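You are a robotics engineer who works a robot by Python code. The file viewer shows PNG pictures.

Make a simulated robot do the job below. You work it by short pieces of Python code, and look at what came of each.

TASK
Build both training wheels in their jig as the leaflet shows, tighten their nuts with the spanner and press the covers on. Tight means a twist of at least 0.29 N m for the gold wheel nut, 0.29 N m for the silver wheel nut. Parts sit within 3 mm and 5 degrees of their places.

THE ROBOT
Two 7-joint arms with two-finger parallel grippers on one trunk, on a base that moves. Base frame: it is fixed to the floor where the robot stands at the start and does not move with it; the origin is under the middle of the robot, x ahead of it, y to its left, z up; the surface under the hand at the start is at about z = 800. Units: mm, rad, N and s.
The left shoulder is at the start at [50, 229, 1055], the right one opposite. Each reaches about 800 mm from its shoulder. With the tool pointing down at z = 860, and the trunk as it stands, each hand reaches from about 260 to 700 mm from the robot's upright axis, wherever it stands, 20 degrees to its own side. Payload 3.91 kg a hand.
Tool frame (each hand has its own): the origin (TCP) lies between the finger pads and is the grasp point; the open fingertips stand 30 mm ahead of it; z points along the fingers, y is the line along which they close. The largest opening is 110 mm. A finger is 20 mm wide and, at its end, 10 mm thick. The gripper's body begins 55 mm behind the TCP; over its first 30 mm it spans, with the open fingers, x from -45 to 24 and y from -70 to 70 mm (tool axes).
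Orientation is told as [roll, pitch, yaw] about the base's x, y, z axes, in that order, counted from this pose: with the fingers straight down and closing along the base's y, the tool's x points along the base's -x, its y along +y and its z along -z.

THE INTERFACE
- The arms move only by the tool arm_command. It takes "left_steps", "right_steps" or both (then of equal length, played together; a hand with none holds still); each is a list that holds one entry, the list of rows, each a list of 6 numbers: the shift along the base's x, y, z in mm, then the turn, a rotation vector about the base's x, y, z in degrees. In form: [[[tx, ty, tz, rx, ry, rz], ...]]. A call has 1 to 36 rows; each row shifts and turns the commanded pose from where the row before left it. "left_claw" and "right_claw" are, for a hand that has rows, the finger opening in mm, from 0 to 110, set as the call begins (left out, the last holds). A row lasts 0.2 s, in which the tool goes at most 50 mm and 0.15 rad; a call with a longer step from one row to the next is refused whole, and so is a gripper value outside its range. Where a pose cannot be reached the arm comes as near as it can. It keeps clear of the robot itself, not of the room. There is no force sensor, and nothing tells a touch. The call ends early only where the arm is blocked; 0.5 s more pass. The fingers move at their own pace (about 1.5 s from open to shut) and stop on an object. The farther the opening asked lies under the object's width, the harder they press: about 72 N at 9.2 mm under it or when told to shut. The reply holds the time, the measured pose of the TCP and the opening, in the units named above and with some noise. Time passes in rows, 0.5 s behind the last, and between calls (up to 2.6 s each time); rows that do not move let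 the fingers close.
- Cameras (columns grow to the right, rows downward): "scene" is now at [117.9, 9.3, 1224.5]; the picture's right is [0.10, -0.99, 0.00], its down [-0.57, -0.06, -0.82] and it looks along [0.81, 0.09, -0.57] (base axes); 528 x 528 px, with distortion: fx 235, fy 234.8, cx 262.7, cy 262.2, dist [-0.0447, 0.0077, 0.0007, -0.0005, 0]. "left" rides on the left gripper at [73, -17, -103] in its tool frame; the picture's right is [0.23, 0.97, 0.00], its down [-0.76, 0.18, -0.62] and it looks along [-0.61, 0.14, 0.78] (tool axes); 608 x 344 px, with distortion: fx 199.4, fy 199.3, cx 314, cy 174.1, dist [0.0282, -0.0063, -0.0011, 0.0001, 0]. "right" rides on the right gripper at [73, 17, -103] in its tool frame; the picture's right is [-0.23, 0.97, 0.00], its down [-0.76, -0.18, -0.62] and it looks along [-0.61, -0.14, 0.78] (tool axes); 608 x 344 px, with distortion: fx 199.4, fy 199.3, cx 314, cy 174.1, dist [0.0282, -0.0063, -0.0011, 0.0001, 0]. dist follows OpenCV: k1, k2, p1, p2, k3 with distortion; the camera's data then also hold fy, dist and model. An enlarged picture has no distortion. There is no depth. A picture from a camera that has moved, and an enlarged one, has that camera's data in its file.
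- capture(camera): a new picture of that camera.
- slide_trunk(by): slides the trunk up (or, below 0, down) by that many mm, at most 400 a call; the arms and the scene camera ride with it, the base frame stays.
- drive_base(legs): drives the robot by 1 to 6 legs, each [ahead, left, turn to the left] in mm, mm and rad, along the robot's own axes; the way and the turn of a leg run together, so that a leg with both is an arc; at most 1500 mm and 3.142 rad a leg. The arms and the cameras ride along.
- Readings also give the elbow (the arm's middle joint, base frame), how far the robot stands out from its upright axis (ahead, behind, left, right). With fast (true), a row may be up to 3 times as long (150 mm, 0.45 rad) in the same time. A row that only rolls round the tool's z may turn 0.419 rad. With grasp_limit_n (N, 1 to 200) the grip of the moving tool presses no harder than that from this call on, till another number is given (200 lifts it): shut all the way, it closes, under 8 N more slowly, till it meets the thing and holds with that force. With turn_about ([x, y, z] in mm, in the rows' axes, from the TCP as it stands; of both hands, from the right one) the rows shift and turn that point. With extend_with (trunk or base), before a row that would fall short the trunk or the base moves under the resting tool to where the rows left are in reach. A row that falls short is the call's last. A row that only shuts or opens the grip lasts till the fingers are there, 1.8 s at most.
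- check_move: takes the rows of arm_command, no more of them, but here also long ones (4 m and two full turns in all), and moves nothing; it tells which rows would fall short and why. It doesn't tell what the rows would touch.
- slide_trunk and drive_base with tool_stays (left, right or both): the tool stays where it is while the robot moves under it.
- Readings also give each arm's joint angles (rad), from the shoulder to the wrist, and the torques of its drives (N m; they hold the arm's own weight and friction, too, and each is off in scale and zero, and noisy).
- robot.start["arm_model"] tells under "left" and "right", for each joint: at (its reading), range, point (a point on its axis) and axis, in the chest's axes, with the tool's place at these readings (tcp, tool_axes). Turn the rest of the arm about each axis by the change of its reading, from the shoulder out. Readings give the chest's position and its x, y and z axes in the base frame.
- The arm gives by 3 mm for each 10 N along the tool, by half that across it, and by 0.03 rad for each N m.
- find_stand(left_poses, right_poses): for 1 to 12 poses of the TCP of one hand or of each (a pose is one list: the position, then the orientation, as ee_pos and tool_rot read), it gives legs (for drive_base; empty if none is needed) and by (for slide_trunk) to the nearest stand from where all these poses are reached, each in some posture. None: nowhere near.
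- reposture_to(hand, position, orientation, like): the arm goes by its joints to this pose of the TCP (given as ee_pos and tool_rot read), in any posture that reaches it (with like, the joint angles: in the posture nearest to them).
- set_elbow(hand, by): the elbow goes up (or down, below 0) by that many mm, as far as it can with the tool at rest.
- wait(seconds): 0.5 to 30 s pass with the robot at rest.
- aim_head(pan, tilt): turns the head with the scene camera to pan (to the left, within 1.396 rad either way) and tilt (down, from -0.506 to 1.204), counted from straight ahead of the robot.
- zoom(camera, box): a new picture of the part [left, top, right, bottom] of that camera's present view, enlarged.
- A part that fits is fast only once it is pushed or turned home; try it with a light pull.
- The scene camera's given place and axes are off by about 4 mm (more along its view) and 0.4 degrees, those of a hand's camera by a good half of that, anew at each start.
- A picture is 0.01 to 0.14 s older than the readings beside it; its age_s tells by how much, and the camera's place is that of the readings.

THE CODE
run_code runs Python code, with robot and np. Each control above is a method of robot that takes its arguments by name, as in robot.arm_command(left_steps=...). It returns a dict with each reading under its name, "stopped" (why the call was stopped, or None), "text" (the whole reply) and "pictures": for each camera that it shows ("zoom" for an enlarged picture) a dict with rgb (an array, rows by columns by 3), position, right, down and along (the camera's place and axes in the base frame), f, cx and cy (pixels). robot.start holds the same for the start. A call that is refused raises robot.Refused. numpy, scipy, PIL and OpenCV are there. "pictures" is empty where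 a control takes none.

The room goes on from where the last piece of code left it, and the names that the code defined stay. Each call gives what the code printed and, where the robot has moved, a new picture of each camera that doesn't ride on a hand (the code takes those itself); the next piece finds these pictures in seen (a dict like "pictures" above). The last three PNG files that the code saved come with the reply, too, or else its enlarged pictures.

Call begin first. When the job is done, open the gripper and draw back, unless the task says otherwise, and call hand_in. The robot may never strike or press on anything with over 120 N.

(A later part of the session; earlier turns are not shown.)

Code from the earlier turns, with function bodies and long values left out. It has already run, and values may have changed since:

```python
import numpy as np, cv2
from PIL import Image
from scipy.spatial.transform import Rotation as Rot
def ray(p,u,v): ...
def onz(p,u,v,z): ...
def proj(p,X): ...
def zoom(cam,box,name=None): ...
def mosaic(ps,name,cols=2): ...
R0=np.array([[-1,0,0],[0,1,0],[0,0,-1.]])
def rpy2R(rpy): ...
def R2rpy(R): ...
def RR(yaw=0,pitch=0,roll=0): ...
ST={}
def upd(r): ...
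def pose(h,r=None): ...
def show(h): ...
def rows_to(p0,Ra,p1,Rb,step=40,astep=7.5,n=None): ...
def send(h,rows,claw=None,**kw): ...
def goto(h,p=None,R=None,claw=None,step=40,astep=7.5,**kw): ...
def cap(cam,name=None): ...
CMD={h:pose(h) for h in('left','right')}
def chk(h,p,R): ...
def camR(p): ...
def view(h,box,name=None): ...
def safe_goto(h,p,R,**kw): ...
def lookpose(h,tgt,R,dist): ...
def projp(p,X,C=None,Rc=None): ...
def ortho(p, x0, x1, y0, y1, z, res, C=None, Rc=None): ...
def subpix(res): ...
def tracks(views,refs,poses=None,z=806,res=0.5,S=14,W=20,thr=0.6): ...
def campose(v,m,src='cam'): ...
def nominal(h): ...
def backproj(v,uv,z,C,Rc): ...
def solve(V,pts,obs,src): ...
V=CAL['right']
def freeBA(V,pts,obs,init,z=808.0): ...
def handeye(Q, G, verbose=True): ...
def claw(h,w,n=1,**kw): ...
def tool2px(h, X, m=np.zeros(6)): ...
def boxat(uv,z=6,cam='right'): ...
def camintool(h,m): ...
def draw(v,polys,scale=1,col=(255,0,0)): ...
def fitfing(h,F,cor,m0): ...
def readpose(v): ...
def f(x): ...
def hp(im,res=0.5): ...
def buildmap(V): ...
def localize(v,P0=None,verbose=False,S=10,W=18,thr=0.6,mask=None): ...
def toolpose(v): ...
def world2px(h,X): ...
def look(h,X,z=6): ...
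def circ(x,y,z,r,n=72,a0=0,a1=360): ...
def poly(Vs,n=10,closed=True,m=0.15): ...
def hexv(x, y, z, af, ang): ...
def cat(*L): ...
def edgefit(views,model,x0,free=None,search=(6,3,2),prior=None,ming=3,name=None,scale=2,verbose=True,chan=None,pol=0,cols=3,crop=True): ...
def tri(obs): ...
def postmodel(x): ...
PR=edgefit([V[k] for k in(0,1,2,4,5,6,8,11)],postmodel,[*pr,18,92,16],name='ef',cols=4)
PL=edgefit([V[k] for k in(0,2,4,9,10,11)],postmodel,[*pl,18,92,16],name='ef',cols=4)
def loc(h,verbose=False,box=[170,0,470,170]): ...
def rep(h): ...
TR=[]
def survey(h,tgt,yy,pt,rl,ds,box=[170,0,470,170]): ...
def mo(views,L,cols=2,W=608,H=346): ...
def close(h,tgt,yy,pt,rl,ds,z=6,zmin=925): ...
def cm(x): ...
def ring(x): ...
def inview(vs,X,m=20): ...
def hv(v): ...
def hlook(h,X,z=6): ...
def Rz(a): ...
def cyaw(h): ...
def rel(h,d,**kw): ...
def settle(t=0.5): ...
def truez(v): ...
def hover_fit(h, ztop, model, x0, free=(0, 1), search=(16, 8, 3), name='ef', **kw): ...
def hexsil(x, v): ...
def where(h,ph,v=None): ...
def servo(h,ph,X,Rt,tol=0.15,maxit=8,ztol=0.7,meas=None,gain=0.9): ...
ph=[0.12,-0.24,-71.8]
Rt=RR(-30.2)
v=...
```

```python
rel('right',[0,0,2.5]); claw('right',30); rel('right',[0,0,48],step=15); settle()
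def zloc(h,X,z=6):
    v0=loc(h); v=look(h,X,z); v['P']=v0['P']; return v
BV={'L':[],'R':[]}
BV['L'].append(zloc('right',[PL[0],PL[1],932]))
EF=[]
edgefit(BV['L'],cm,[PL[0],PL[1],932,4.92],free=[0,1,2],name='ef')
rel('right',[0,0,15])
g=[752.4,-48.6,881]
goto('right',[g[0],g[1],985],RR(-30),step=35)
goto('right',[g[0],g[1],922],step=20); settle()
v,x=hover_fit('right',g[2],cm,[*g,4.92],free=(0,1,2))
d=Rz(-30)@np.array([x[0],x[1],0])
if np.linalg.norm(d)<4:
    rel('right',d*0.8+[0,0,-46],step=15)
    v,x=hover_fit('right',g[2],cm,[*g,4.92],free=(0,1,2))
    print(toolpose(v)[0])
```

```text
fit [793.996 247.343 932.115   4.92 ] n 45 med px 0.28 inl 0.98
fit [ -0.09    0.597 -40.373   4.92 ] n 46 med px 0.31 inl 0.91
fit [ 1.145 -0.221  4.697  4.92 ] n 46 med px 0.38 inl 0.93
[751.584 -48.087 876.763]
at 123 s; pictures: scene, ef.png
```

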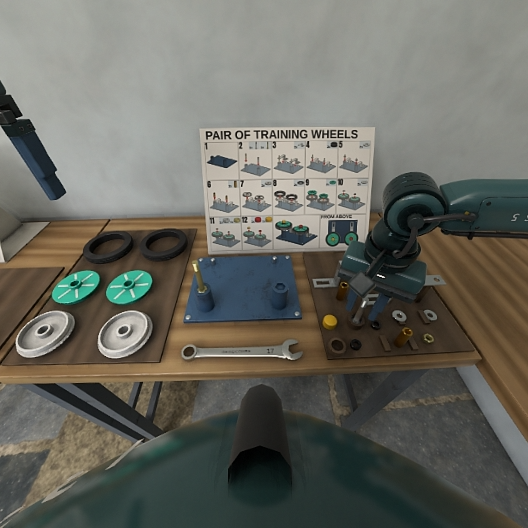

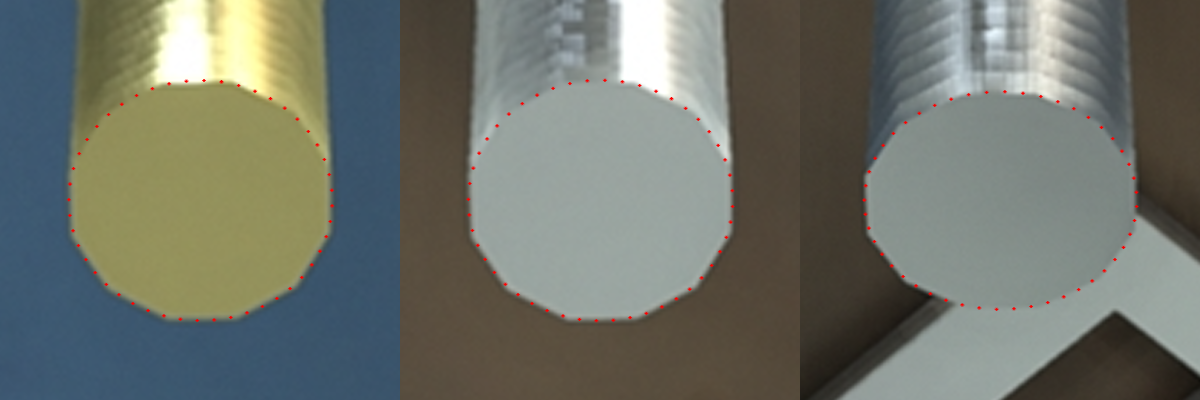

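```python
rel('right',Rz(-30)@np.array([1.0,0,0]))
claw('right',0,grasp_limit_n=35); settle(); show('right')
rel('right',[0,0,25],step=8); rel('right',[0,0,75],step=25); settle(); show('right')
a=hlook('right',[0,0,-62]); b=hlook('right',[0,0,-5])
EF=[]
xt=edgefit([hv(b)],lambda x:cat(circ(x[0],x[1],x[2],x[3],20,-55,30),circ(x[0],x[1],x[2],x[3],20,140,220)),[0.3,0,4.7,4.92],free=[0,1,2],search=(12,5,3,2),name='ef',prior={2:(4.7,0.3)})
xh=edgefit([hv(a)],hexsil,[xt[0],-0.2,xt[2]-76.5,17,2,5.3],free=[0,1,2,4,5],search=(8,5,3,2),name='ef',prior={2:(xt[2]-76.5,0.3),5:(5.3,0.3)})
```

```text
right [753.  -48.  875.8] [ -0.057  -0.172 -30.195] w 8.6 q [ 1.88  0.87 -1.89  2.16 -1.44  1.4  -1.37] t 125.8
right [752.6 -49.5 975.6] [ -0.057  -0.115 -30.195] w 8.6 q [ 2.06  0.86 -1.76  2.09 -1.2   1.58 -1.42] t 128.5
fit [ 0.315 -0.273  4.695  4.92 ] n 39 med px 0.31 inl 0.97
fit [ -0.03   -0.261 -71.793  17.      3.027   5.329] n 58 med px 0.09 inl 0.88
at 128 s; pictures: scene, ef.png
```

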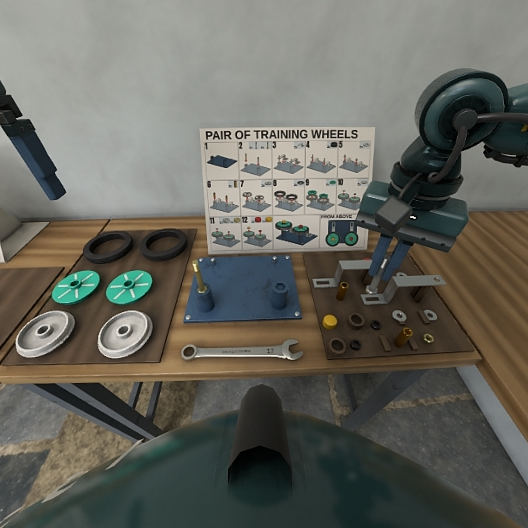

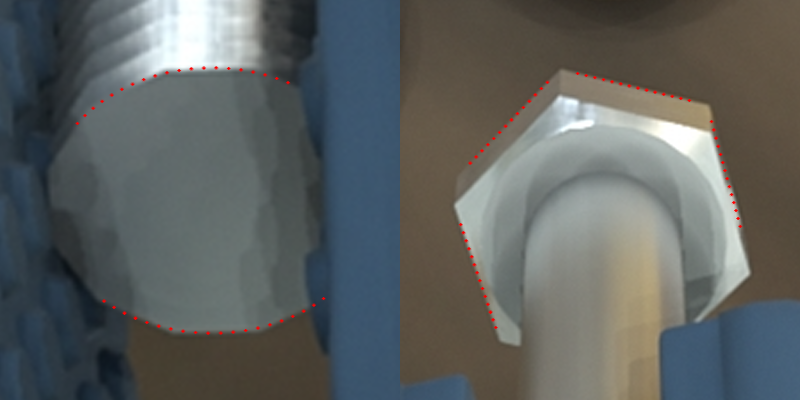

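```python
ph=[xh[0],xh[1],xh[2]]; Rt=RR(32.5-xh[4]-60)
goto('right',[PR[0],PR[1],975],Rt,step=30)
goto('right',[PR[0],PR[1],861.3+71.8+8],Rt,step=15); settle()
e=servo('right',ph,[PR[0],PR[1],861.3+4],Rt,tol=0.3,gain=0.7,ztol=1.2)
e=servo('right',ph,[PR[0],PR[1],861.3+1.5],Rt,tol=0.17,gain=0.7,ztol=1.0)
for dz in(-2.5,-2.5,-2.5,-1.5):
    rel('right',[0,0,dz]); cur,R,v=where('right',ph); print(cur-PR[:3],'cmd z',CMD['right'][0][2]-71.8-861.3,ST['right_joint torques'])
    if cur[2]-861.3-(CMD['right'][0][2]-71.8-861.3)>3.5: break
v=hlook('right',[0,0,-62]); Image.fromarray(v['rgb']).save('v.png')
```

```text
err [-0.023  0.506 -3.536] ang [0.27 0.53 0.16] 244
  err [ 0.229  0.254 -0.056] ang [-0.24 -0.3  -0.27] 246
  err [ 0.242  0.439 -0.036] ang [ 0.01 -0.2  -0.12] 243
  err [ 0.245  0.251 -0.583] ang [ 0.01 -0.18 -0.12] 245
  err [ 0.255  0.236 -0.59 ] ang [ 0.   -0.19 -0.13] 245
  err [-0.651 -0.546 -0.302] ang [-0.01 -0.2  -0.14] 246
  err [-0.32  -0.269 -0.347] ang [ 0.01 -0.2  -0.14] 242
  err [-0.333 -0.222 -0.36 ] ang [-0.01 -0.18 -0.13] 243
  err [-0.348 -0.217 -2.928] ang [ 0.   -0.2  -0.13] 244
  err [ 0.358  0.622 -1.464] ang [ 0.   -0.15 -0.13] 243
  err [-0.019  0.166 -0.713] ang [ 0.01 -0.15 -0.13] 241
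[ 0.119 -0.293 -0.279] cmd z -1.1070785348085792 [14.33, 1.01, 6.53, -1.28, 0.01, -0.03, -0.02]
[ 0.302 -0.359 -3.194] cmd z -3.607078534808579 [14.04, 0.9, 6.58, -0.84, 0.11, -0.02, -0.05]
[ 0.286 -0.374 -5.44 ] cmd z -6.107078534808579 [14.3, 0.87, 6.69, -1.16, 0.11, -0.05, -0.07]
[ 0.283 -0.381 -5.994] cmd z -7.607078534808579 [13.09, 1.11, 5.89, -0.79, -0.05, -0.16, 0.0]
at 138 s; pictures: scene, v.png
```

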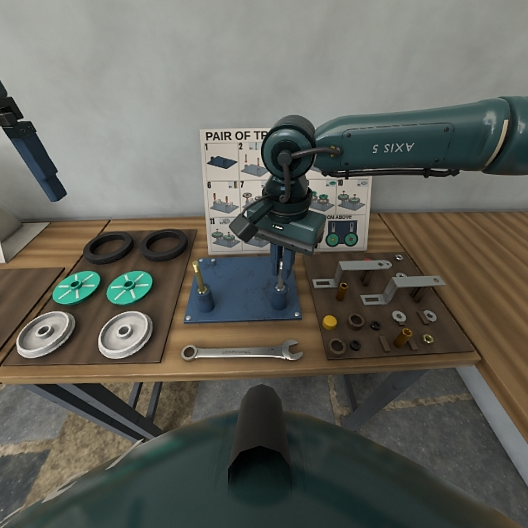

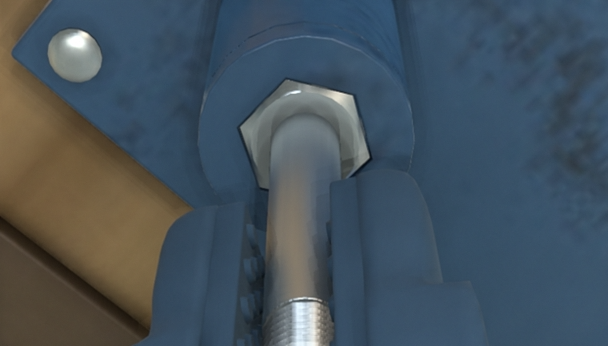

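```python
claw('right',30); rel('right',[0,0,50],step=15); settle()
BV['R'].append(zloc('right',[PR[0],PR[1],932]))
EF=[]
BR_=edgefit(BV['R'],cm,[PR[0],PR[1],932,4.92],free=[0,1,2],name='ef')
pinR=tri([(V[10],(1026-608,1180-1038)),(V[11],(1607-1216,1180-1038)),(V[12],(299,1477-1384)),(V[9],(432,1263-1038))])
pinL=tri([(V[4],(1126-608,538-346)),(V[5],(1798-1216,489-346)),(V[6],(565,869-692)),(V[12],(22,1509-1384))])
print(pinR,pinL)
pinR=edgefit([V[9],V[10],V[11],V[12]],cm,[*pinR,4],search=(3,2),name='ef',cols=5)
pinL=edgefit([V[4],V[5],V[6],V[12]],cm,[*pinL,4],search=(3,2),name='ef',cols=5)
rel('right',[0,0,10]); claw('right',110)
BK=[]
for a_ in [([840,-120,830],0,10,0,260),([840,-120,830],-90,0,0,280),([830,-130,830],-170,0,0,260)]:
    v=survey('right',*a_)
    if v: BK.append(v)
mosaic(BK,'tr',2)
```

```text
fit [800.628  97.171 931.587   4.92 ] n 45 med px 0.31 inl 0.96
[926.979 102.605 821.385] [920.516 253.495 821.481]
fit [926.889 102.874 822.277   4.573] n 192 med px 0.12 inl 1.0
fit [920.215 253.08  822.486   4.529] n 189 med px 0.18 inl 0.93
at 151 s; pictures: scene, ef.png, tr.png
```

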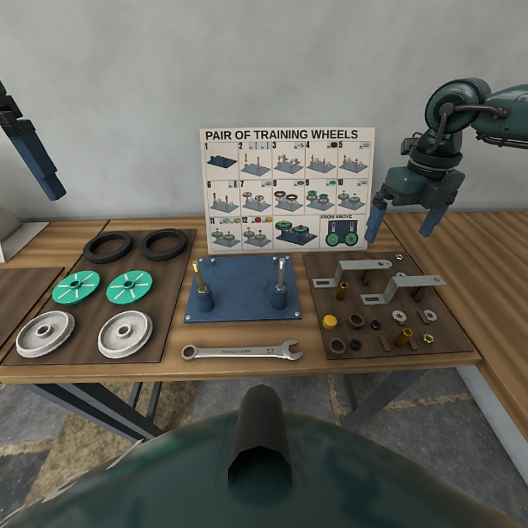

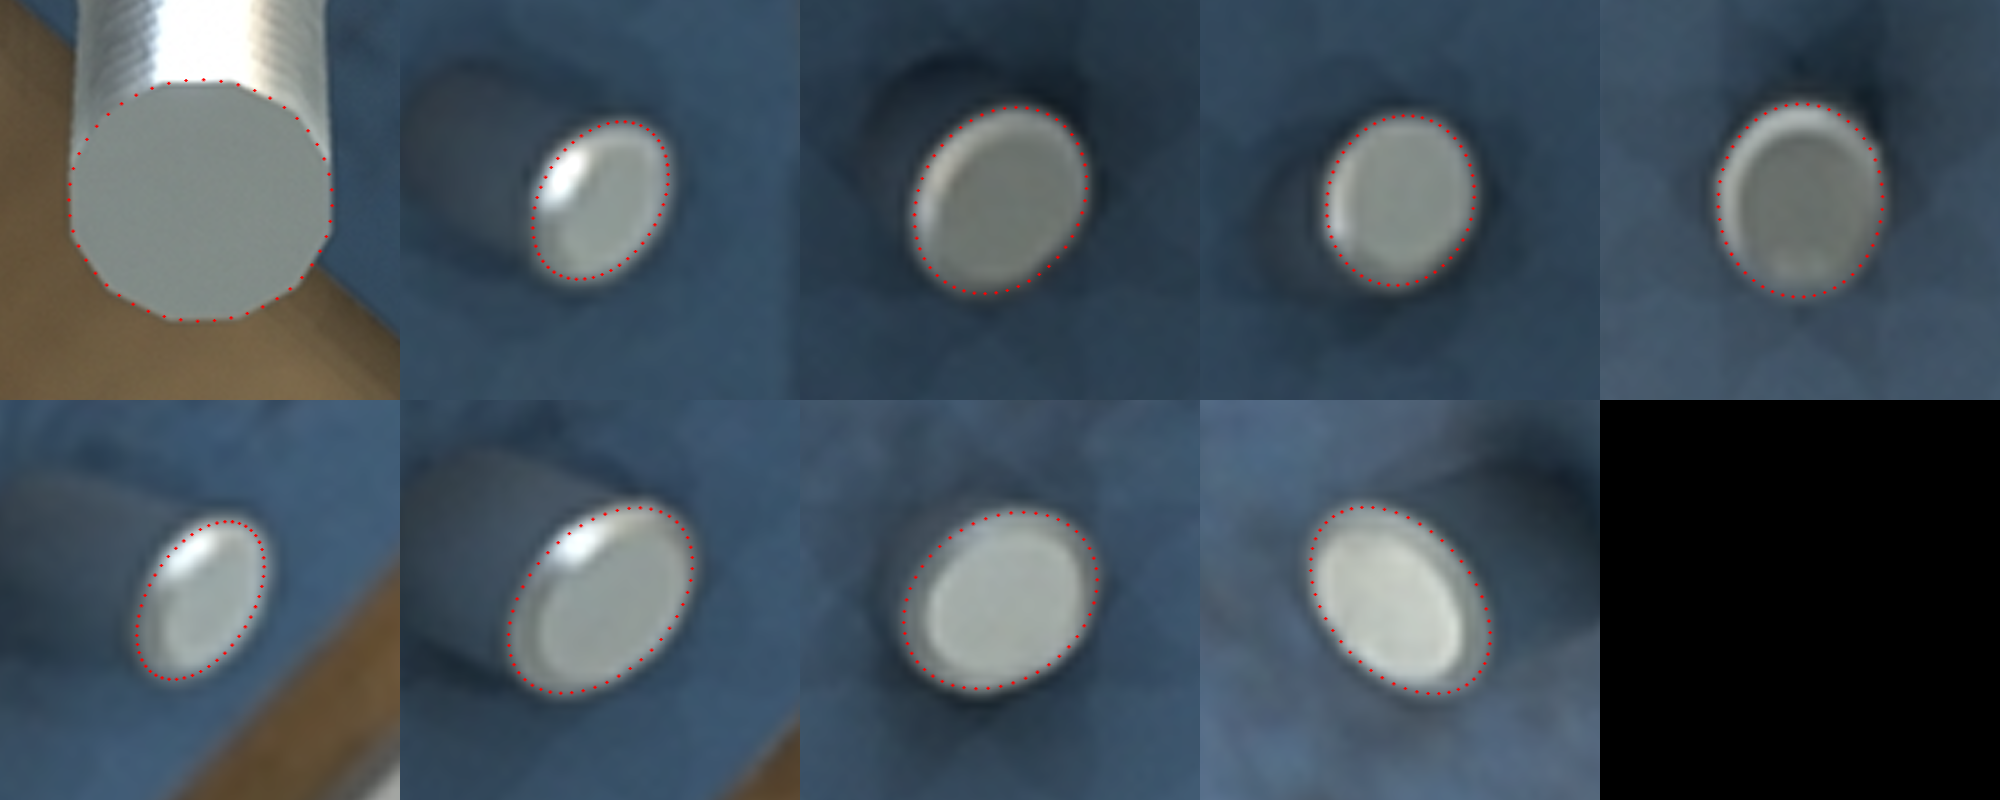

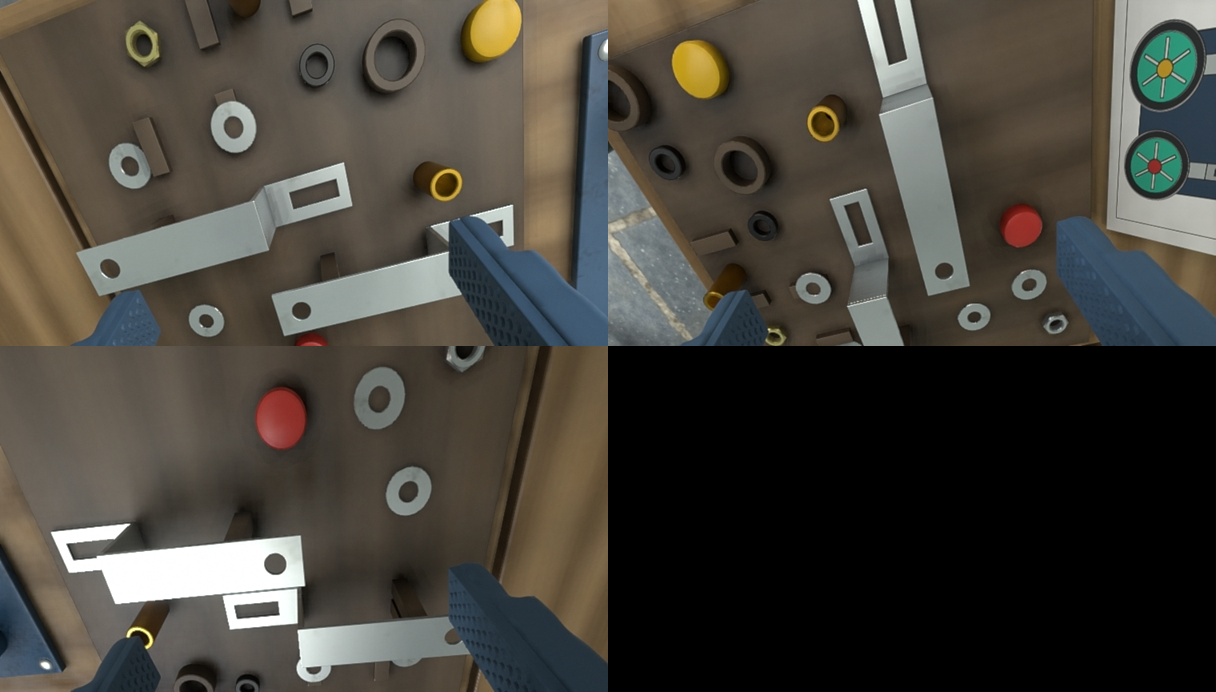

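```python
def bp(v,uv,z): return backproj(v,np.array(uv,float),z,*v['P'])[0]
for uv in[(77,253),(100,295),(252,202),(270,250)]: print(bp(BK[0],uv,862.5))
for uv in[(344,163),(352,205),(289,193),(338,179),(340,196),(292,210)]: print(bp(BK[0],uv,808))
def brk(x,parts='hte'):
    # x,y,z,ang, s0,s1,hw,rh, dz,s2,sa,sb,hs
    A=Rz(x[3]); o=np.array(x[:3]); T=lambda L:np.array(L,float)@A.T+o
    s0,s1,hw,rh,dz,s2,sa,sb,hs=x[4:13]; L=[]
    if 'h' in parts: L.append(circ(x[0],x[1],x[2],rh,30))
    if 't' in parts: L.append(poly(T([[s1,hw,0],[s0,hw,0],[s0,-hw,0],[s1,-hw,0]]),14,False,0.08))
    if 'e' in parts:
        L.append(poly(T([[s1+12,hw,dz],[s2,hw,dz],[s2,-hw,dz],[s1+12,-hw,dz]]),8,False)); L.append(poly(T([[sa,hs,dz],[sb,hs,dz],[sb,-hs,dz],[sa,-hs,dz]]),6))
    return cat(*L)
```

```text
[ 803.859 -232.533  862.5  ]
[ 829.037 -231.09   862.5  ]
[ 799.515 -132.007  862.5  ]
[ 825.071 -129.25   862.5  ]
[797.202 -80.756 808.   ]
[822.06  -79.867 808.   ]
[ 806.389 -116.876  808.   ]
[805.181 -85.796 808.   ]
[815.131 -86.283 808.   ]
[ 816.703 -117.351  808.   ]
at 151 s; pictures: none, as the robot has not moved
```

```python
EF=[]
b1=edgefit([BK[0],TR[2],TR[6]],lambda x:brk(x),[815.9,-219.3,862.5,92.5,-12.5,89,12.5,5.5,-54.5,139,102.5,133.5,5],search=(6,4,2),name='ef',crop=False,scale=1.5,cols=2)
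b2=edgefit([BK[1],TR[2],TR[4]],lambda x:brk(x),[862.9,-120.8,862.5,92.5,*b1[4:]],search=(6,4,2),name='ef',crop=False,scale=1.5,cols=2)
```

```text
fit [ 815.86  -218.944  862.607   92.467  -14.126 1198.828  330.062    5.431  -55.998  138.649  102.022  132.274    5.285] n 228 med px 0.34 inl 0.94
fit [ 8.628e+02 -1.210e+02  8.634e+02  9.241e+01  4.510e+09 -1.026e+10  1.018e+10  5.331e+00 -5.593e+01  2.843e+05  1.016e+02  1.319e+02  5.228e+00] n 149 med px 0.18 inl 1.0
at 151 s; pictures: ef.png
```

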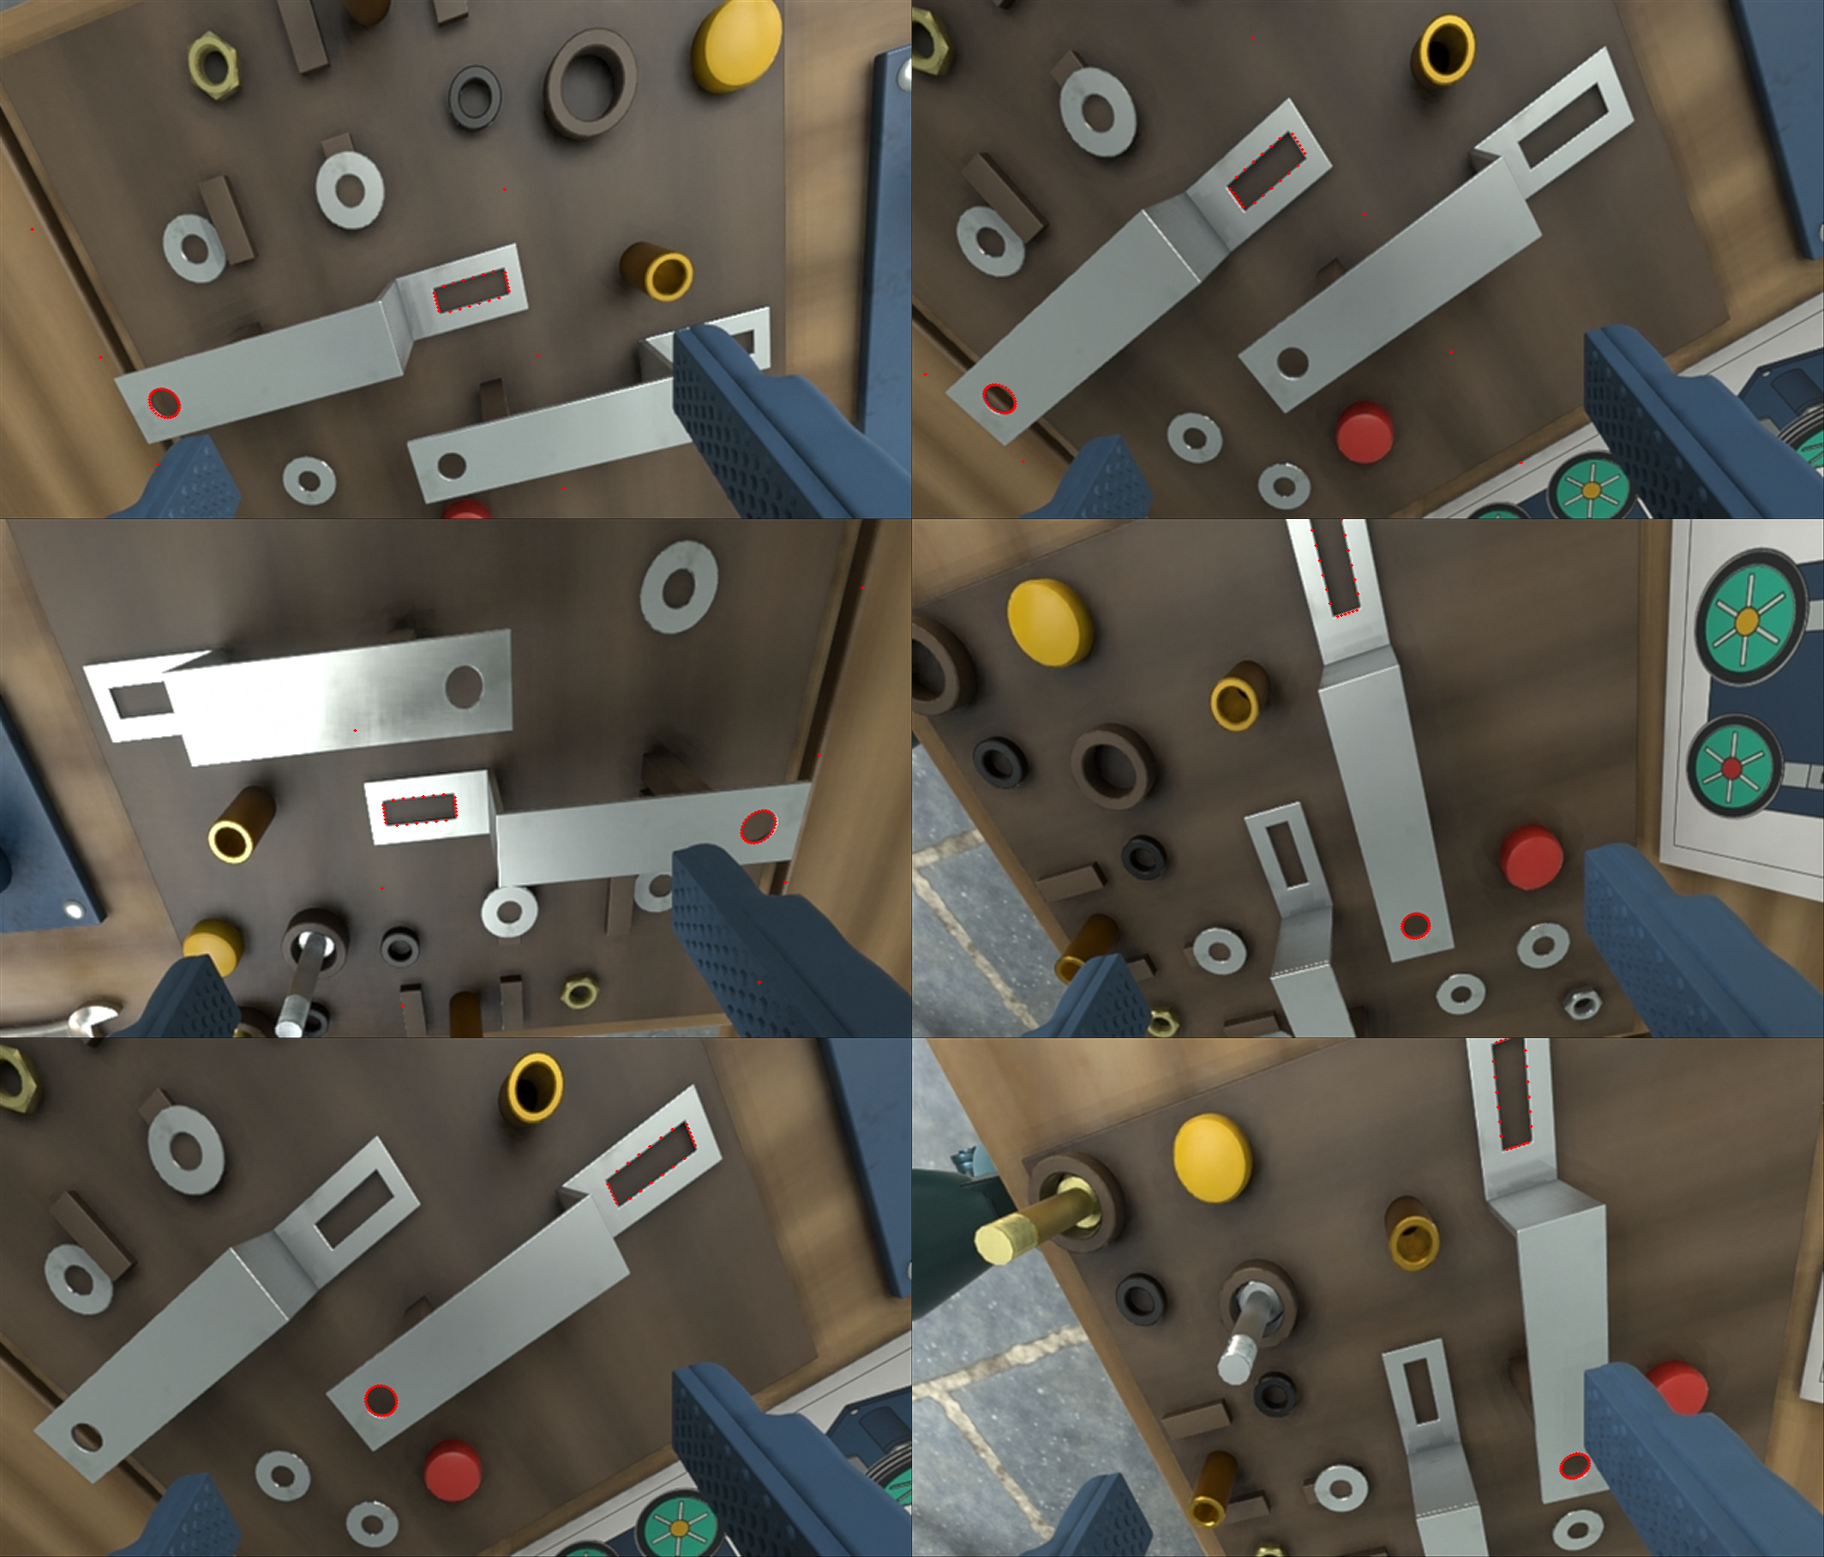

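```python
fr=[0,1,2,3,4,6,7,8,9,10,11,12]
b1=edgefit([BK[0],TR[2],TR[6]],lambda x:brk(x),[815.9,-219.3,862.5,92.5,-13,86,12.5,5.5,-56,139,102,132,5.2],free=fr,search=(4,3,2))
b2=edgefit([BK[1],TR[2],TR[4]],lambda x:brk(x),[862.8,-121,863,92.5,*b1[4:]],free=fr,search=(4,3,2))
def turn_to(h,yaw,p=None,**kw):
    # turn about the vertical through an unwrapped yaw
    y0=YAW[h]; p0=CMD[h][0]; p=p0 if p is None else np.array(p,float)
    n=int(max(1,np.ceil(abs(yaw-y0)/8),np.ceil(np.linalg.norm(p-p0)/30)))
    rows=[list(map(float,np.r_[(p-p0)/n,0,0,(yaw-y0)/n]))]*n
    if n<=36:
        t=robot.check_move(**{h+'_steps':[rows]})['text']
        if 'every row is in reach' not in t: print('NO',t); return None
    r=send(h,rows,**kw); YAW[h]=yaw; return r
goto('right',[800,-110,985],RR(-170))
YAW={'right':-170}
gp=b2[:3]+Rz(b2[3])@[55,0,0]
r=turn_to('right',b2[3]-360,[gp[0],gp[1],960],claw=45)
show('right')
if r: 
    goto('right',[gp[0],gp[1],905],step=20); settle(); show('right')
    v=view('right',[200,0,440,136]); v['P']=readpose(v); Image.fromarray(v['rgb']).save('v.png')
```

```text
fit [ 815.789 -219.123  862.166   92.457  -14.152   86.      13.084    5.449  -56.216  138.917  102.18   132.489    5.294] n 356 med px 0.25 inl 0.94
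fit [ 862.939 -121.161  862.754   92.446  -14.176   86.      13.098    5.355  -55.431  138.455  101.834  132.123    5.226] n 321 med px 0.19 inl 0.99
right [859.9 -65.7 961.5] [-0.172  0.057 92.304] w 45.0 q [ 2.22  0.65 -2.17  1.68 -1.08  1.37  2.36] t 155.1
right [858.6 -66.3 906.5] [-0.115 -0.115 92.533] w 45.0 q [ 2.12  0.65 -2.2   1.72 -1.17  1.26  2.4 ] t 156.6
at 157 s; pictures: scene, v.png
```

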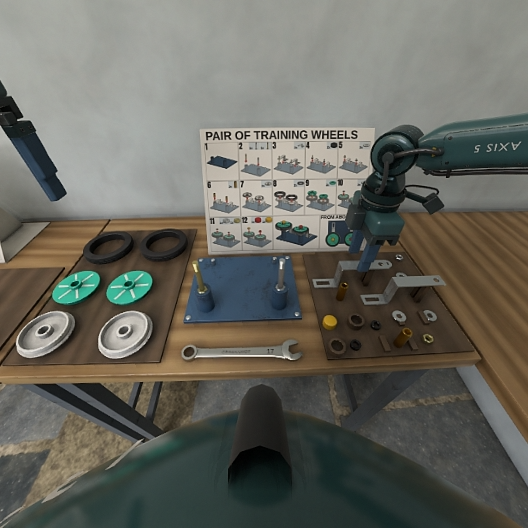

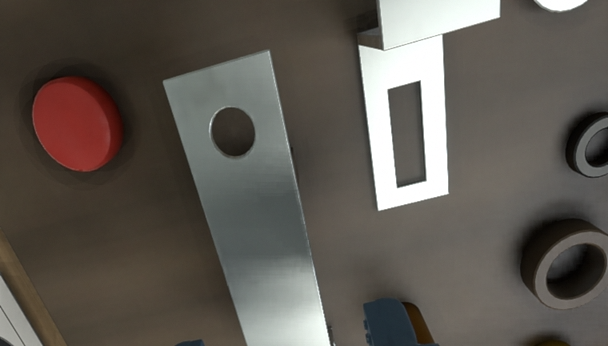

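```python
def btop(x):
    # hole x,y,z, yaw, pitch, roll, hw, rh, s0
    A=Rot.from_euler('xyz',[x[5],x[4],x[3]],degrees=True).as_matrix(); o=np.array(x[:3]); hw,rh,s0=x[6:9]
    P,T=cat(circ(0,0,0,rh,40),poly([[BS1,hw,0],[s0,hw,0],[s0,-hw,0],[BS1,-hw,0]],20,False,0.05))
    return P@A.T+o,T@A.T
BS1=42
EF=[]
p,R=toolpose(v); x0=R0@R.T@(b2[:3]-p); print(x0)
xb=edgefit([hv(v)],btop,[*x0,0,0,0,13.05,5.4,-14.1],free=[0,1,2,3],search=(8,4,2),name='ef',crop=False,scale=1.5)
off=np.array([xb[0]+55,xb[1]+55*np.radians(xb[3]),0]); print(off)
rel('right',Rz(92.45)@off+[0,0,xb[2]+20],step=10); show('right')
claw('right',0,grasp_limit_n=50); settle(); show('right')
rel('right',[0,0,20],step=8); rel('right',[0,0,30],step=15); settle()
v=view('right',[220,0,420,114]); v['P']=readpose(v)
xb=edgefit([hv(v)],btop,[-55,0,-20,0,0,0,13.05,5.4,-14.1],free=[0,1,2,3,4],search=(10,5,3,2),name='ef',crop=False,scale=1.5)
```

```text
[-55.734  -1.248 -43.918]
fit [-55.596  -1.239 -43.648  -0.046   0.      0.     13.05    5.4   -14.1  ] n 100 med px 0.22 inl 0.91
[-0.596 -1.283  0.   ]
right [860.3 -67.6 883.4] [-0.115  0.    92.533] w 45.0 q [ 2.08  0.65 -2.22  1.72 -1.2   1.22  2.4 ] t 157.7
right [860.3 -67.6 883.4] [-0.115  0.    92.533] w 25.2 q [ 2.08  0.65 -2.22  1.72 -1.21  1.21  2.4 ] t 159.1
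fit [-54.954  -0.151 -19.723   0.039  -0.876   0.     13.05    5.4   -14.1  ] n 92 med px 0.22 inl 0.87
at 161 s; pictures: scene, ef.png
```

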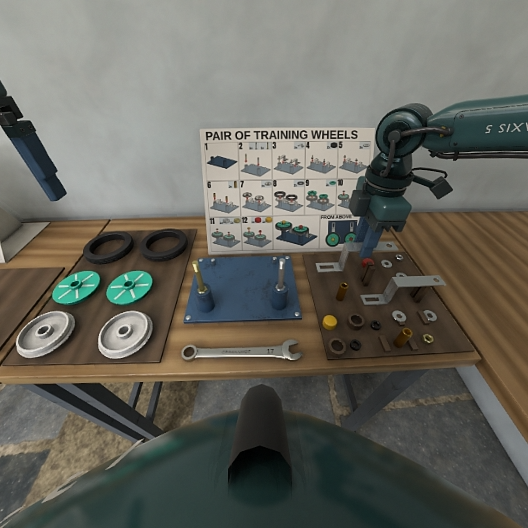

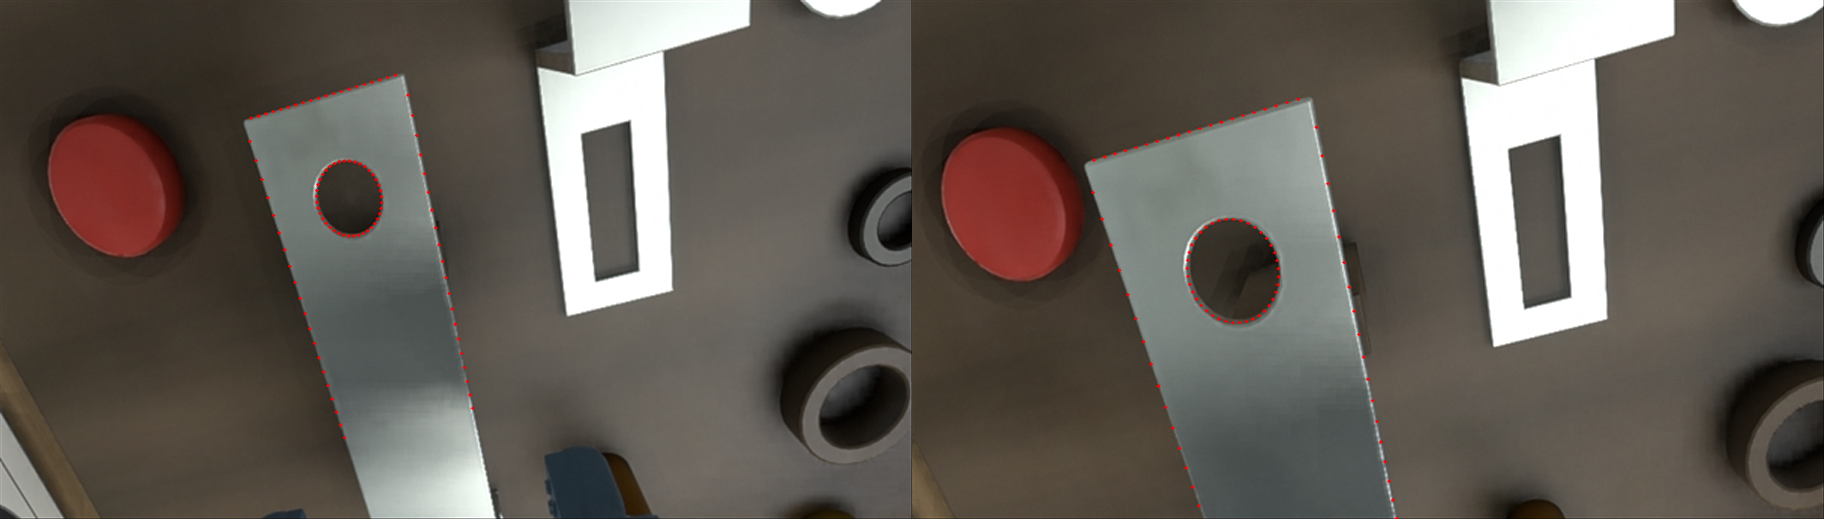

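```python
goto('right',[800,-60,1010],step=25)
turn_to('right',-130); turn_to('right',2.5)
show('right')
BT={'L':np.array([794.0,247.34,932.1]),'R':np.array([800.63,97.17,931.8])}
PIN={'L':pinL[:3],'R':pinR[:3]}
v=view('right',[220,0,420,114]); v['P']=readpose(v); EF=[]
xb=edgefit([hv(v)],btop,[-55,0,-20,0,0,0,13.05,5.4,-14.1],free=[0,1,2,3,4],search=(10,5,3,2))
d=PIN['L']-BT['L']; ya=np.degrees(np.arctan2(d[1],d[0])); print(ya)
Rt=RR(ya-xb[3]); ph=np.array([xb[0],xb[1],xb[2]-3])
tp=BT['L']+[0,0,12]-Rz(ya)@ph
goto('right',[tp[0],tp[1],1010],Rt,step=30); goto('right',tp,Rt,step=15); settle()
e=servo('right',ph,BT['L']+[0,0,5],Rt,tol=0.3,gain=0.7,ztol=1.2)
v=hlook('right',ph); Image.fromarray(v['rgb']).save('v.png')
```

```text
right [ 800.1  -59.9 1012.3] [ 0.115 -0.115  2.693] w 25.2 q [ 1.95  0.82 -1.57  1.87 -1.24  1.75 -2.1 ] t 170.4
fit [-54.776   0.01  -19.315  -0.12   -0.124   0.     13.05    5.4   -14.1  ] n 91 med px 0.28 inl 0.82
2.603862486178396
  err [ 0.875 -0.991 -8.264] ang [0.03 0.05 0.27] 260
  err [-0.281 -0.265 -0.048] ang [ 0.07  0.12 -0.26] 249
  err [-0.666 -0.382  0.296] ang [ 0.05  0.07 -0.25] 248
  err [-0.051  0.017  0.431] ang [ 0.04  0.06 -0.25] 251
at 176 s; pictures: scene, v.png
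```

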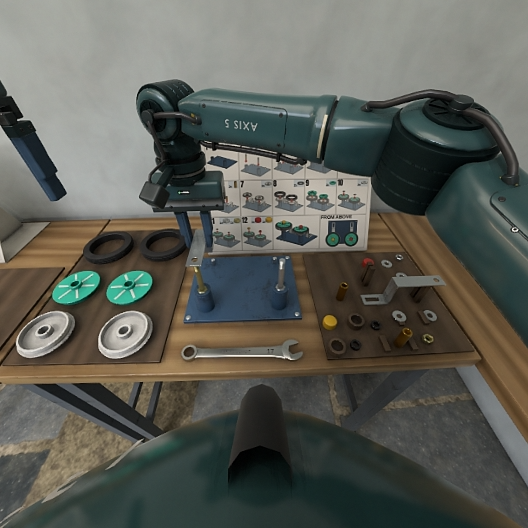

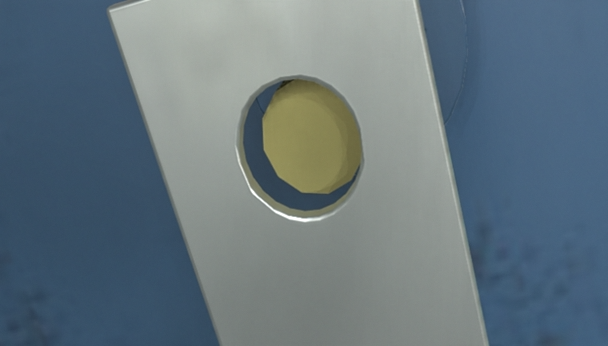

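```python
def dither_rows(d,A=1.4,n=8):
    pts=[np.zeros(3)]
    for k in range(n):
        a=A*(1-k/n); t=k*np.pi/2*1.0
        pts.append(np.array(d,float)+[a*np.cos(t),a*np.sin(t),0])
    pts.append(np.array(d,float))
    return [list(map(float,np.r_[b-a,0,0,0])) for a,b in zip(pts[:-1],pts[1:])]
for d in([0,0,0],[0.3,0,0],[0.3,0,0],[0,0.3,0],[-0.6,0,0],[0,-0.3,0]):
    send('right',dither_rows(d)); v=loc('right'); p,R=toolpose(v); print(d,p-CMD['right'][0])
```

```text
[0, 0, 0] [-1.455  1.575  1.409]
[0.3, 0, 0] [-0.949  1.373  1.488]
[0.3, 0, 0] [-1.415  1.677  1.951]
[0, 0.3, 0] [-0.875  1.372  1.033]
[-0.6, 0, 0] [-1.494  1.291  0.864]
[0, -0.3, 0] [-0.88   1.94   1.045]
at 187 s; pictures: scene, 394_zoom.png, 396_zoom.png, 398_zoom.png
```

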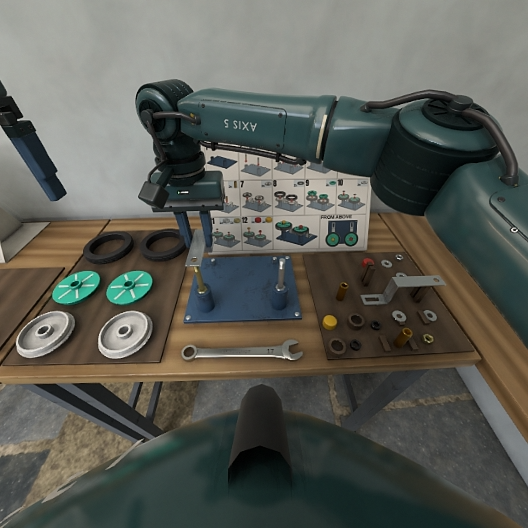

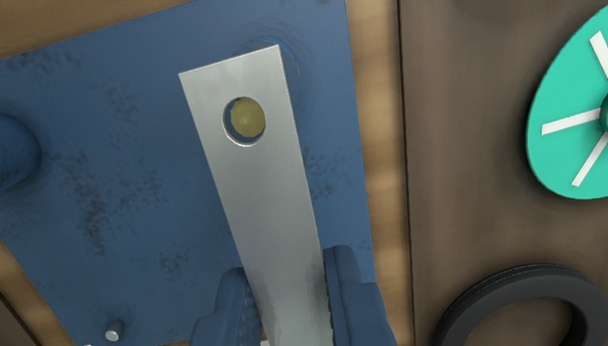

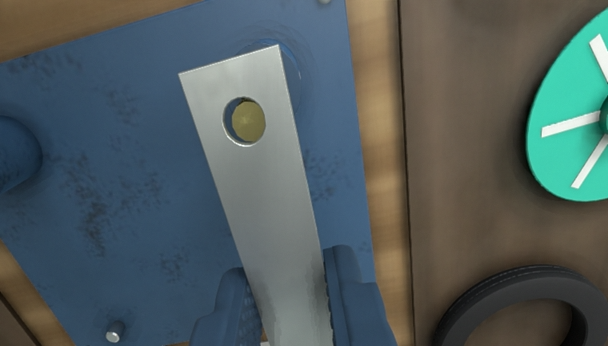

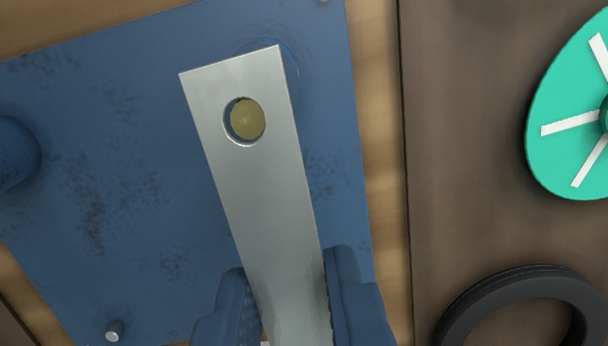

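```python
def servo(h,ph,X,Rt,tol=0.15,maxit=8,ztol=0.7,meas=None,gain=0.7,quiet=True,atol=0.35):
    X=np.array(X,float)
    for it in range(maxit):
        cur,R,v=(meas or where)(h,ph); e=X-cur; ea=Rot.from_matrix(Rt@R.T).as_rotvec(degrees=True)
        done=np.linalg.norm(e[:2])<tol and abs(e[2])<ztol
        if not quiet or done or it==maxit-1: print('  it',it,'err',e,'ang',ea.round(2),v.get('nloc'))
        if done or it==maxit-1: return e
        if it==0 and np.linalg.norm(ea)>atol:
            dR=Rot.from_rotvec(ea*0.7,degrees=True).as_matrix(); w=R@R0@np.array(ph,float)
            goto(h,CMD[h][0]+e-(dR@w-w),dR@CMD[h][1])
        else:
            d=e*(gain if np.linalg.norm(e[:2])<1.2 else 0.9)
            d[2]=e[2]*0.85 if abs(e[2])>ztol*0.6 else 0
            rel(h,d)
def down(h,ph,X,dzs,meas=None,lag=2.2,corr=0.0):
    # lower in steps; stop when the hand lags behind its aim
    cur,R,v=(meas or where)(h,ph); b=cur[2]-CMD[h][0][2]
    for dz in dzs:
        e=np.array(X)-cur; c=corr*e[:2] if np.linalg.norm(e[:2])>0.3 else [0,0]
        rel(h,[c[0],c[1],dz],step=6); cur,R,v=(meas or where)(h,ph); l=cur[2]-CMD[h][0][2]-b
        print('  at',cur-np.array(X),'z',round(cur[2],1),'lag',round(l,1),v.get('nloc'))
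        if l>lag: return False
    return True
e=servo('right',ph,BT['L']+[0,0,1.5],Rt,tol=0.2,ztol=0.8,maxit=10)
ok=down('right',ph,BT['L'],[-3,-3,-3])
v=hlook('right',ph); Image.fromarray(v['rgb']).save('v.png')
```

```text
it 9 err [-0.101 -0.426  0.316] ang [ 0.04  0.12 -0.26] 240
  at [-0.375  0.529 -0.902] z 931.2 lag 0.9 239
  at [-0.459  0.51  -4.324] z 927.8 lag 0.5 228
  at [-0.4    0.657 -7.35 ] z 924.8 lag 0.4 222
at 194 s; pictures: scene, v.png
```

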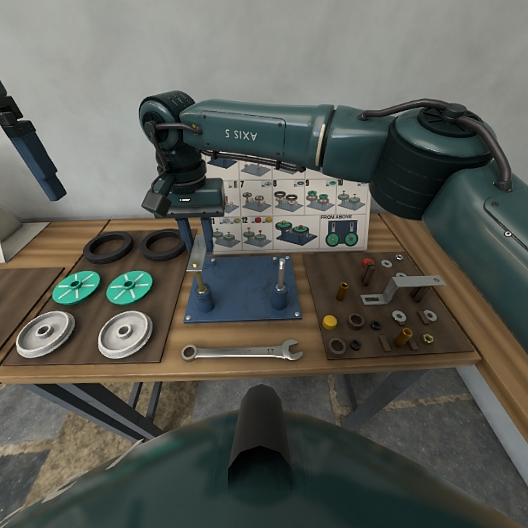

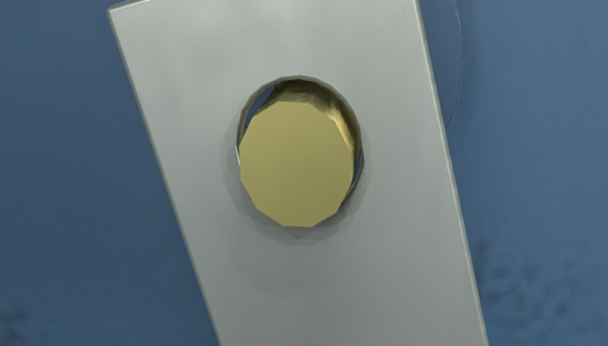

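```python
goto('right',None,Rz(-0.2)@CMD['right'][1])
ok=down('right',ph,BT['L'],[-10,-12,-12,-9],corr=0.7)
cur,R,v=where('right',ph)
pslot=ph+Rz(xb[3])@np.array([126.4,0,-56]); print('slot-pin',where('right',pslot,v)[0]-PIN['L'],np.degrees(R2rpy(R)))
def scene_at(X,z=6,name=None):
    p=cap('scene'); v=zoom('scene',boxat(proj(p,X)[0],z,'scene'),name); v=dict(v); v['P']=(np.array(v['position']),camR(v)); return v
s=scene_at([880,250,850],5,'v')
```

```text
at [ -0.337  -0.392 -17.828] z 914.3 lag -0.1 213
  at [ -0.085   0.136 -28.743] z 903.4 lag 1.0 199
  at [ -0.238   0.27  -40.365] z 891.7 lag 1.4 182
  at [ -0.144   0.143 -49.457] z 882.6 lag 1.3 165
slot-pin [0.077 0.713 4.342] [-0.046 -0.09   2.968]
at 197 s; pictures: scene, v.png
```

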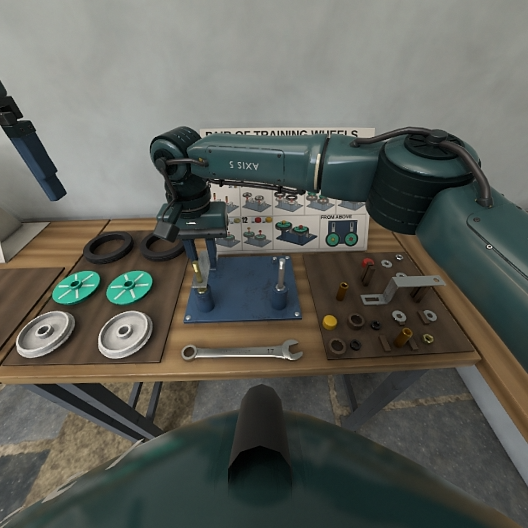

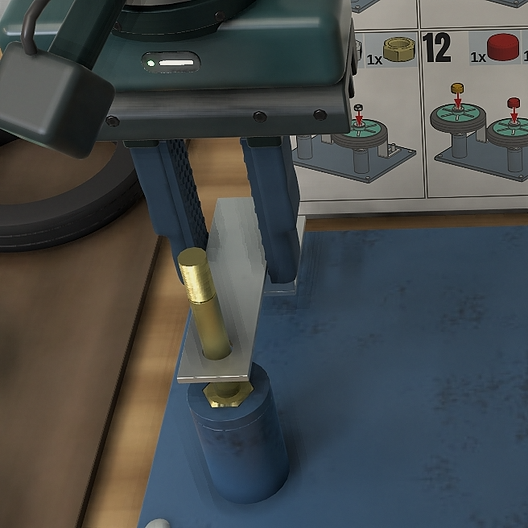

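```python
def turn_about(h,ph,da):
    c,Rc=CMD[h]; w=Rc@R0@np.array(ph,float); goto(h,c+w-Rz(da)@w,Rz(da)@Rc)
def slot_align(side):
    for i in range(4):
        cur,R,v=where('right',pslot); e=cur-PIN[side]; el=(Rz(-2.5)@e)[1]; print('slot-pin',e,el)
        if abs(el)<0.35: break
        turn_about('right',ph,-np.degrees(el/126.4)*0.9)
slot_align('L')
ok=down('right',ph,BT['L'],[-4,-4,-6,-4,-2,-1.5,-1.5],corr=0.5)
```

```text
slot-pin [0.083 0.668 4.415] 0.6632567328736939
slot-pin [-0.03  -0.084  3.422] -0.08235072472554542
  at [  0.865   0.441 -54.622] z 877.5 lag -0.2 157
  at [  0.445   0.474 -57.809] z 874.3 lag 0.7 150
  at [ -0.495   0.355 -65.043] z 867.1 lag -0.6 137
  at [ -0.235   0.192 -68.463] z 863.6 lag -0.0 132
  at [ -0.253   0.309 -69.93 ] z 862.2 lag 0.5 127
  at [ -0.336   0.287 -70.062] z 862.0 lag 1.9 126
  at [ -0.332   0.083 -70.049] z 862.1 lag 3.4 125
at 201 s; pictures: scene, 455_zoom.png, 457_zoom.png, 459_zoom.png
```

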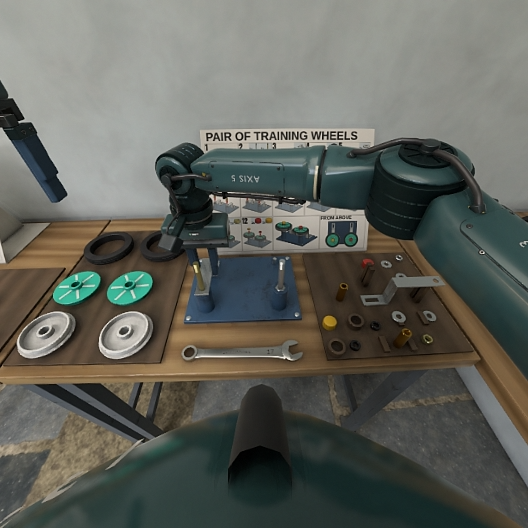

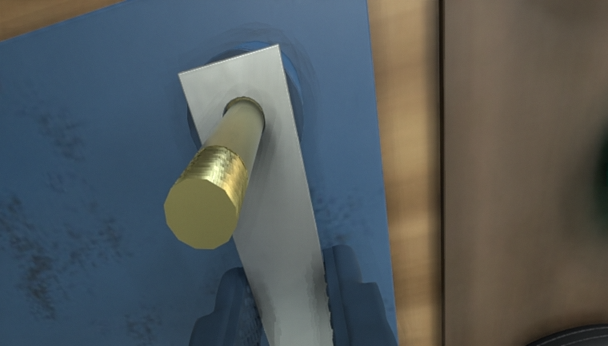

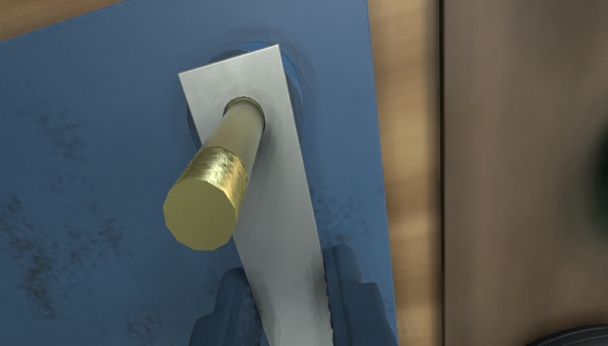

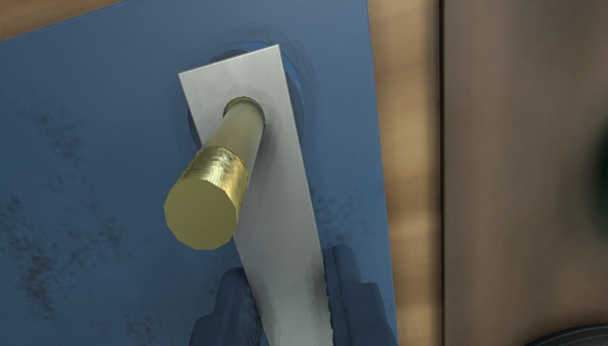

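```python
rel('right',[0,0,2.5]); claw('right',45); rel('right',[0,0,40],step=15); rel('right',[0,0,70],step=30); settle()
chk1=zloc('right',PIN['L'])
goto('right',[800,-100,1000],RR(2.5),step=35); YAW['right']=2.5
gp=b1[:3]+Rz(b1[3])@[55,0,0]
turn_to('right',-130); r=turn_to('right',b1[3]-360,[gp[0],gp[1],960])
goto('right',[gp[0],gp[1],905],step=20); settle()
v=view('right',[200,0,440,136]); v['P']=readpose(v); EF=[chk1['rgb']]
p,R=toolpose(v); x0=R0@R.T@(b1[:3]-p); print(x0)
xb=edgefit([hv(v)],btop,[*x0,0,0,0,13.05,5.4,-14.1],free=[0,1,2,3],search=(8,4,2),name='ef',crop=False,scale=1)
off=np.array([xb[0]+55,xb[1]+55*np.radians(xb[3]),0]); print(off)
assert np.linalg.norm(off)<4 and abs(xb[2]-x0[2])<2
rel('right',Rz(92.45)@off+[0,0,xb[2]+20],step=10); show('right')
claw('right',0,grasp_limit_n=50); settle(); show('right')
rel('right',[0,0,20],step=8); rel('right',[0,0,30],step=15); settle()
v=view('right',[220,0,420,114]); v['P']=readpose(v)
xb=edgefit([hv(v)],btop,[-55,0,-20,0,0,0,13.05,5.4,-14.1],free=[0,1,2,3,4],search=(10,5,3,2),name='ef',crop=False,scale=1)
```

```text
[-55.232  -2.601 -44.99 ]
fit [-55.375  -2.977 -43.563  -0.197   0.      0.     13.05    5.4   -14.1  ] n 100 med px 0.17 inl 0.92
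[-0.375 -3.166  0.   ]
right [ 812.6 -164.7  884. ] [-0.115 -0.057 92.705] w 45.2 q [ 2.03  1.05 -2.09  1.91 -1.4   1.39  2.31] t 218.3
right [ 812.9 -164.7  883.7] [-0.115 -0.057 92.705] w 25.1 q [ 2.03  1.05 -2.09  1.91 -1.4   1.39  2.31] t 219.9
fit [-55.271   0.037 -19.334  -0.153  -0.707   0.     13.05    5.4   -14.1  ] n 92 med px 0.21 inl 0.95
at 222 s; pictures: scene, ef.png
```

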